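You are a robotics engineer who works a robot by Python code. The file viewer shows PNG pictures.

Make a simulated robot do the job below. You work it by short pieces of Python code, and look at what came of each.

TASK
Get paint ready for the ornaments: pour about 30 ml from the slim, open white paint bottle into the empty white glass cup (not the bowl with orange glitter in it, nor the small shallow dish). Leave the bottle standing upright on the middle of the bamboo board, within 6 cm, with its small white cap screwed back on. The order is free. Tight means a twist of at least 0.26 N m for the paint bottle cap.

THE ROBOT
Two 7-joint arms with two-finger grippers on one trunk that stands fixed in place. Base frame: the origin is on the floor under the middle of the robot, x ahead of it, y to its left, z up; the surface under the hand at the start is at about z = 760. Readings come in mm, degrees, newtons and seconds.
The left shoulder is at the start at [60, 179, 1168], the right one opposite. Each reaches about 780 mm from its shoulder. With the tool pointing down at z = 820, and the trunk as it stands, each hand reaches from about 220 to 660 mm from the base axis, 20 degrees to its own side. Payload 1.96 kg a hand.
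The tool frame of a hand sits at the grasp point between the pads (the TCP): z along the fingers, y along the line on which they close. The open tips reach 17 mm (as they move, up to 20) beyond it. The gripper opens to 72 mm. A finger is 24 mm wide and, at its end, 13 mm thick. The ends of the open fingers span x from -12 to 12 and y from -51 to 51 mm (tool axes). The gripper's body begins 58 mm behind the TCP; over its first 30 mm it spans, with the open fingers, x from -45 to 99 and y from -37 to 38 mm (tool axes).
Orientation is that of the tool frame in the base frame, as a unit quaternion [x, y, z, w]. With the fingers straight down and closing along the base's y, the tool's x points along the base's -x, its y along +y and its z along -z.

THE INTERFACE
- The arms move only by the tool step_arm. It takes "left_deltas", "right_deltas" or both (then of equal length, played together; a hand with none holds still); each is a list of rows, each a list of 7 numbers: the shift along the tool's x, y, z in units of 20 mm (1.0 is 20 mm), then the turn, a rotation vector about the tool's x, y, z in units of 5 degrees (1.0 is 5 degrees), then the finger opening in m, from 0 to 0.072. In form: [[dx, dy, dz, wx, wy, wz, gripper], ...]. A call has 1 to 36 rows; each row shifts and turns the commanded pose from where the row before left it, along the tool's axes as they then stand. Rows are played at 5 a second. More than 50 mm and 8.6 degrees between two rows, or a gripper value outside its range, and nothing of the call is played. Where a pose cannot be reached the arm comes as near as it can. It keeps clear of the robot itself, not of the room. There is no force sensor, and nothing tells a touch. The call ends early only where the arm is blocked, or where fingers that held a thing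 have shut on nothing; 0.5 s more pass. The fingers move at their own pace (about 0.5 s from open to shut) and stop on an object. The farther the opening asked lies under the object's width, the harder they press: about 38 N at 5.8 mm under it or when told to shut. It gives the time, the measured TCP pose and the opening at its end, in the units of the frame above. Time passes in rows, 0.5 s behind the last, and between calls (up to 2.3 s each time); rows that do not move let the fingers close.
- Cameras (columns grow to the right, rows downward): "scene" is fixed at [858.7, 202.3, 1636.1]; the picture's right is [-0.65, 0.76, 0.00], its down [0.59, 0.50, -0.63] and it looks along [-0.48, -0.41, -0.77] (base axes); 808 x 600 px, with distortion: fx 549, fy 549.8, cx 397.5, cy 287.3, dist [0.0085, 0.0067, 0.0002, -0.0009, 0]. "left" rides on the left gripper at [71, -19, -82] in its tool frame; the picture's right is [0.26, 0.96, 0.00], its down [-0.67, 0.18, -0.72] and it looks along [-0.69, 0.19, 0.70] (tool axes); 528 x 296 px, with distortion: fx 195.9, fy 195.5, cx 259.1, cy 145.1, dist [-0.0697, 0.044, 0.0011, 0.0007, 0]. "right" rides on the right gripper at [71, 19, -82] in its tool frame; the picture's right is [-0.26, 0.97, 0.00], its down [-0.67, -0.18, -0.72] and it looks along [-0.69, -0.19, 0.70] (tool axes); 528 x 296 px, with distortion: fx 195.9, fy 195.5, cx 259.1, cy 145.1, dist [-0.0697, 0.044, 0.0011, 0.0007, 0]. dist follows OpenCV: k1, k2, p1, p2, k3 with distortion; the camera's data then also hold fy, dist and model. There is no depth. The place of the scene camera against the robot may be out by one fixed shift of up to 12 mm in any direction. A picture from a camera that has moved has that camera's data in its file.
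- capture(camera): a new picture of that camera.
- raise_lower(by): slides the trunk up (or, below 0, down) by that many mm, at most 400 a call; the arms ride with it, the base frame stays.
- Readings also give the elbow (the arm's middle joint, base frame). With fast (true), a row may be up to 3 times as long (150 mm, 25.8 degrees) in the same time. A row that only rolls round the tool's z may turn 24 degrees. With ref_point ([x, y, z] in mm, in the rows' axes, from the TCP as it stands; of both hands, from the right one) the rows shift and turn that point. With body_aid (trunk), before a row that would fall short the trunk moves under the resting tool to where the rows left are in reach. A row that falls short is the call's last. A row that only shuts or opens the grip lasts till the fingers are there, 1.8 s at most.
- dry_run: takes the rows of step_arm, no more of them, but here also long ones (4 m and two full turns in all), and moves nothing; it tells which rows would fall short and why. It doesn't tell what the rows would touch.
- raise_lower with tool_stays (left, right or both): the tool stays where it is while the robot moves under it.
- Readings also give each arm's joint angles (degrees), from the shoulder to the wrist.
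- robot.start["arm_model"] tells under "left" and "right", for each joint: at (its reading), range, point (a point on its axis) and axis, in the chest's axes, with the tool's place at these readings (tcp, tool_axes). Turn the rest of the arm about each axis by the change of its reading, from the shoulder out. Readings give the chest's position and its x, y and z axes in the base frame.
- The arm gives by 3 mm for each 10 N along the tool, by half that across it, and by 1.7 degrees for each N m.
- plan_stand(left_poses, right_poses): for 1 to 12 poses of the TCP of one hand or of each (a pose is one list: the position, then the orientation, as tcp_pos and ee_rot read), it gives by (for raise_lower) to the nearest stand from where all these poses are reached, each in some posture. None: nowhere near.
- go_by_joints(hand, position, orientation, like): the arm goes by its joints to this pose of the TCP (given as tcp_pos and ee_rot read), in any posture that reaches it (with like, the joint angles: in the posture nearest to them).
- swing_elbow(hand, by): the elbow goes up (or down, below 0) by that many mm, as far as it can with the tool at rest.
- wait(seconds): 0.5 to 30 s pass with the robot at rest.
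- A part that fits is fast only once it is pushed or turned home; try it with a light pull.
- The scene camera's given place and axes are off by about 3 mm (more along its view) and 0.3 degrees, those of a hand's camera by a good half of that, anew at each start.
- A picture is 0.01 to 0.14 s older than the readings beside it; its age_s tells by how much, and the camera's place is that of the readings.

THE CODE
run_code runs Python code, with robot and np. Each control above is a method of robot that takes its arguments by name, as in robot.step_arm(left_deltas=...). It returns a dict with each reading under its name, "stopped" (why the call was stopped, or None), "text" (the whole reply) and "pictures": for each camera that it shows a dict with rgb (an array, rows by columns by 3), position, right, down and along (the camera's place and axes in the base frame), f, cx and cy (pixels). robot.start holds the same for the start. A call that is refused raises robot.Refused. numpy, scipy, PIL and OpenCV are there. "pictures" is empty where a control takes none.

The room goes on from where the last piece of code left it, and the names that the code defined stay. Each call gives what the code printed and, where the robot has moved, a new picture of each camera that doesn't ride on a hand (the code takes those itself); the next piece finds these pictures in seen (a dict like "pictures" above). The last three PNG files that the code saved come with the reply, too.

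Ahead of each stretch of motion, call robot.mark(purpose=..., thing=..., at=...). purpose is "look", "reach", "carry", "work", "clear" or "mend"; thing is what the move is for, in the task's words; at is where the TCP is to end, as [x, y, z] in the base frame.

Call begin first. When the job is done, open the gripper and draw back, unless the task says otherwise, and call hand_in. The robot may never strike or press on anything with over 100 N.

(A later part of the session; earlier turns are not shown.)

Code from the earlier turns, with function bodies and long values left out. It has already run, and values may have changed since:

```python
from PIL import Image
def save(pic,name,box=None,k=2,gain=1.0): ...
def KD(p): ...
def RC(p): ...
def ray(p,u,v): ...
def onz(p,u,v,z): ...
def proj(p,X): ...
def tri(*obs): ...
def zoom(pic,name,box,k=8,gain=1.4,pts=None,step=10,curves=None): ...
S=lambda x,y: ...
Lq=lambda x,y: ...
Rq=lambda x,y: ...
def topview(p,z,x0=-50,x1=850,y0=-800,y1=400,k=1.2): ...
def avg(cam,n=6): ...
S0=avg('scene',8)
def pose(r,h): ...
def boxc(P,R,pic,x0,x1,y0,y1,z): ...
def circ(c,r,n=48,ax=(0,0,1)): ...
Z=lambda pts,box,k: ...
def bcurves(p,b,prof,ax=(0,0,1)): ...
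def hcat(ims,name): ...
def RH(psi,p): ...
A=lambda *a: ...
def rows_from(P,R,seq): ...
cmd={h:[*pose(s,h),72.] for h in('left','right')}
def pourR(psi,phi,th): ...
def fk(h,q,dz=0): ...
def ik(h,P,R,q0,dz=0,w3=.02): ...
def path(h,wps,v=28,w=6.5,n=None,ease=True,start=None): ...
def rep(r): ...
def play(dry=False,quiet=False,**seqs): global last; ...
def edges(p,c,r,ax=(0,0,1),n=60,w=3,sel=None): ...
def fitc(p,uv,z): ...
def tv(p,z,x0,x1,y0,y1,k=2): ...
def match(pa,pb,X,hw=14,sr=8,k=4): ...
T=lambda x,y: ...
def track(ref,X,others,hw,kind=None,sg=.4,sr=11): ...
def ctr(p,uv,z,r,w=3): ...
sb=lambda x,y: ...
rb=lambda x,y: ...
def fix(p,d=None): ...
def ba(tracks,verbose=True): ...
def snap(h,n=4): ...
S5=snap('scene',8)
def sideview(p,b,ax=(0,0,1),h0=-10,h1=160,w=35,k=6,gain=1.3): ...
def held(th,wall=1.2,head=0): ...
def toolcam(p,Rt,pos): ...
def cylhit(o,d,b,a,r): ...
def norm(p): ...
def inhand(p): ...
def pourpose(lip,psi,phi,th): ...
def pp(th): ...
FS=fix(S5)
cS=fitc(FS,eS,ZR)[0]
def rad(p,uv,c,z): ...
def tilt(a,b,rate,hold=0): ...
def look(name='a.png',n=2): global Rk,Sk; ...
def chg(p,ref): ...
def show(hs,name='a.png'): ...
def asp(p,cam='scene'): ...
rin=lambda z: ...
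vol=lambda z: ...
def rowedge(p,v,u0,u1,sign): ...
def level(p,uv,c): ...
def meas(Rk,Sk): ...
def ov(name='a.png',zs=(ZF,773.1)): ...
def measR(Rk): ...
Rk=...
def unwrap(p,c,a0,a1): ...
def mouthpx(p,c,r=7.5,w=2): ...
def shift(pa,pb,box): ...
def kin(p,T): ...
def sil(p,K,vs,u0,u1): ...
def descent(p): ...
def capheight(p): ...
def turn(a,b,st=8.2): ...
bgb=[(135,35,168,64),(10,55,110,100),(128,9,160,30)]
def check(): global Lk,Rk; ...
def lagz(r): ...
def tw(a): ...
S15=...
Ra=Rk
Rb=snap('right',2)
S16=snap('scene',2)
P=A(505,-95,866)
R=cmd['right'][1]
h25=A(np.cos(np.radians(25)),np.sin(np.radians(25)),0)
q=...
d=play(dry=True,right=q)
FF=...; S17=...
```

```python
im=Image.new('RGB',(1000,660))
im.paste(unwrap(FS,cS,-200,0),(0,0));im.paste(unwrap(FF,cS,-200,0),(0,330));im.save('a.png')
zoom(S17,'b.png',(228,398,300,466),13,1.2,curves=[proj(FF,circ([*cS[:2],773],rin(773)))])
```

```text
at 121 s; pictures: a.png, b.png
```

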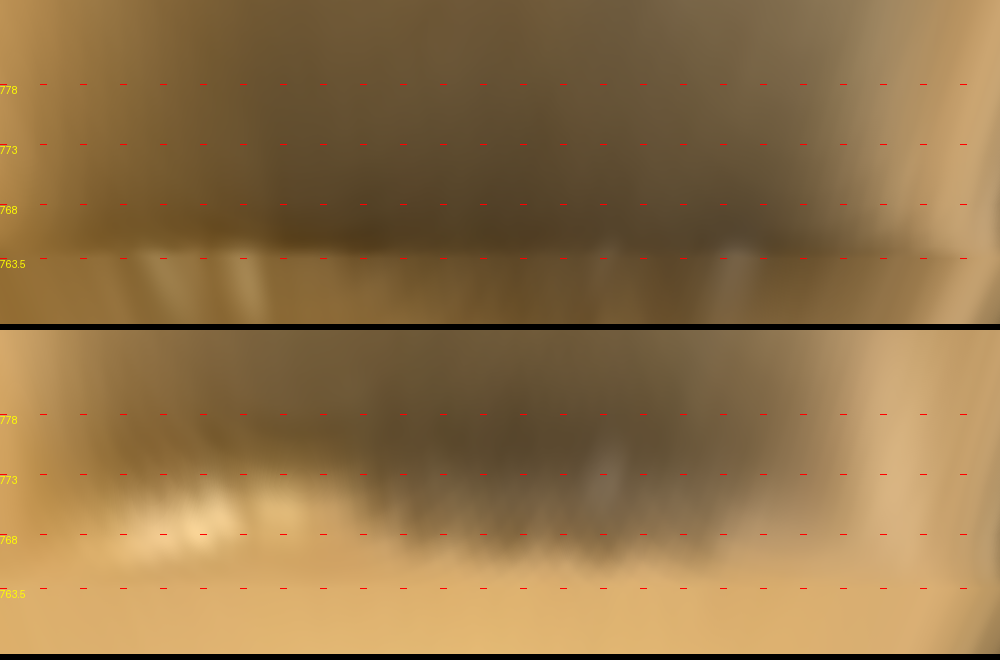

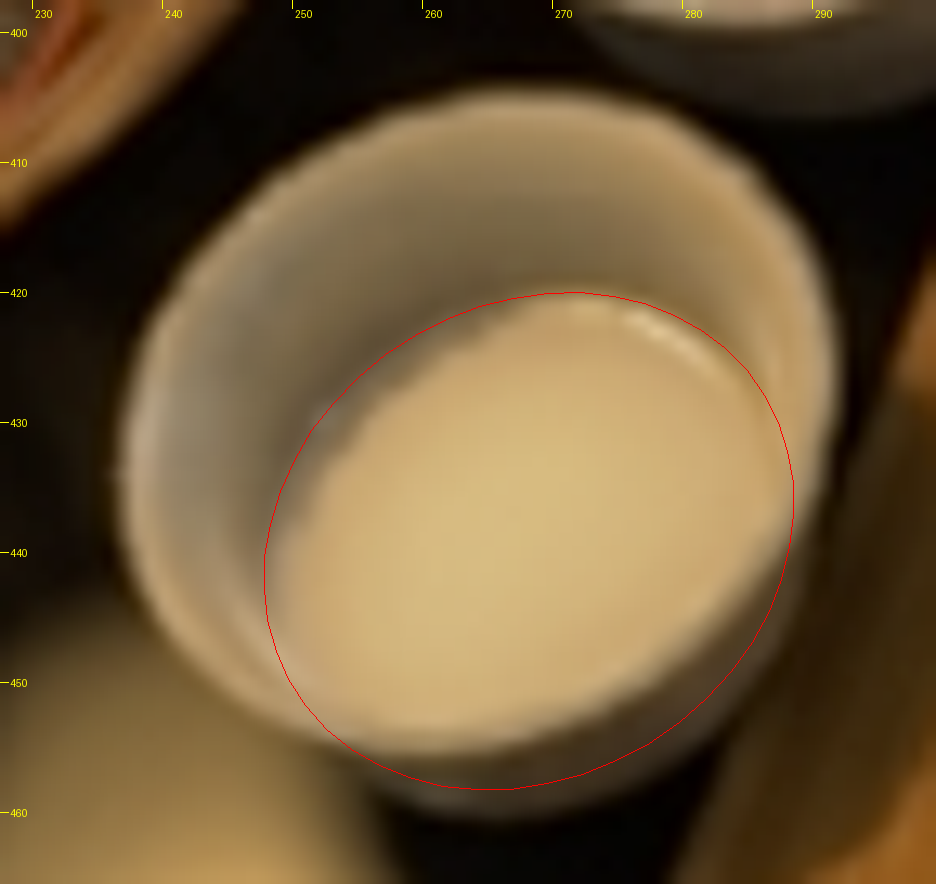

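Request:
hand_in()

```text
Handed in.
```

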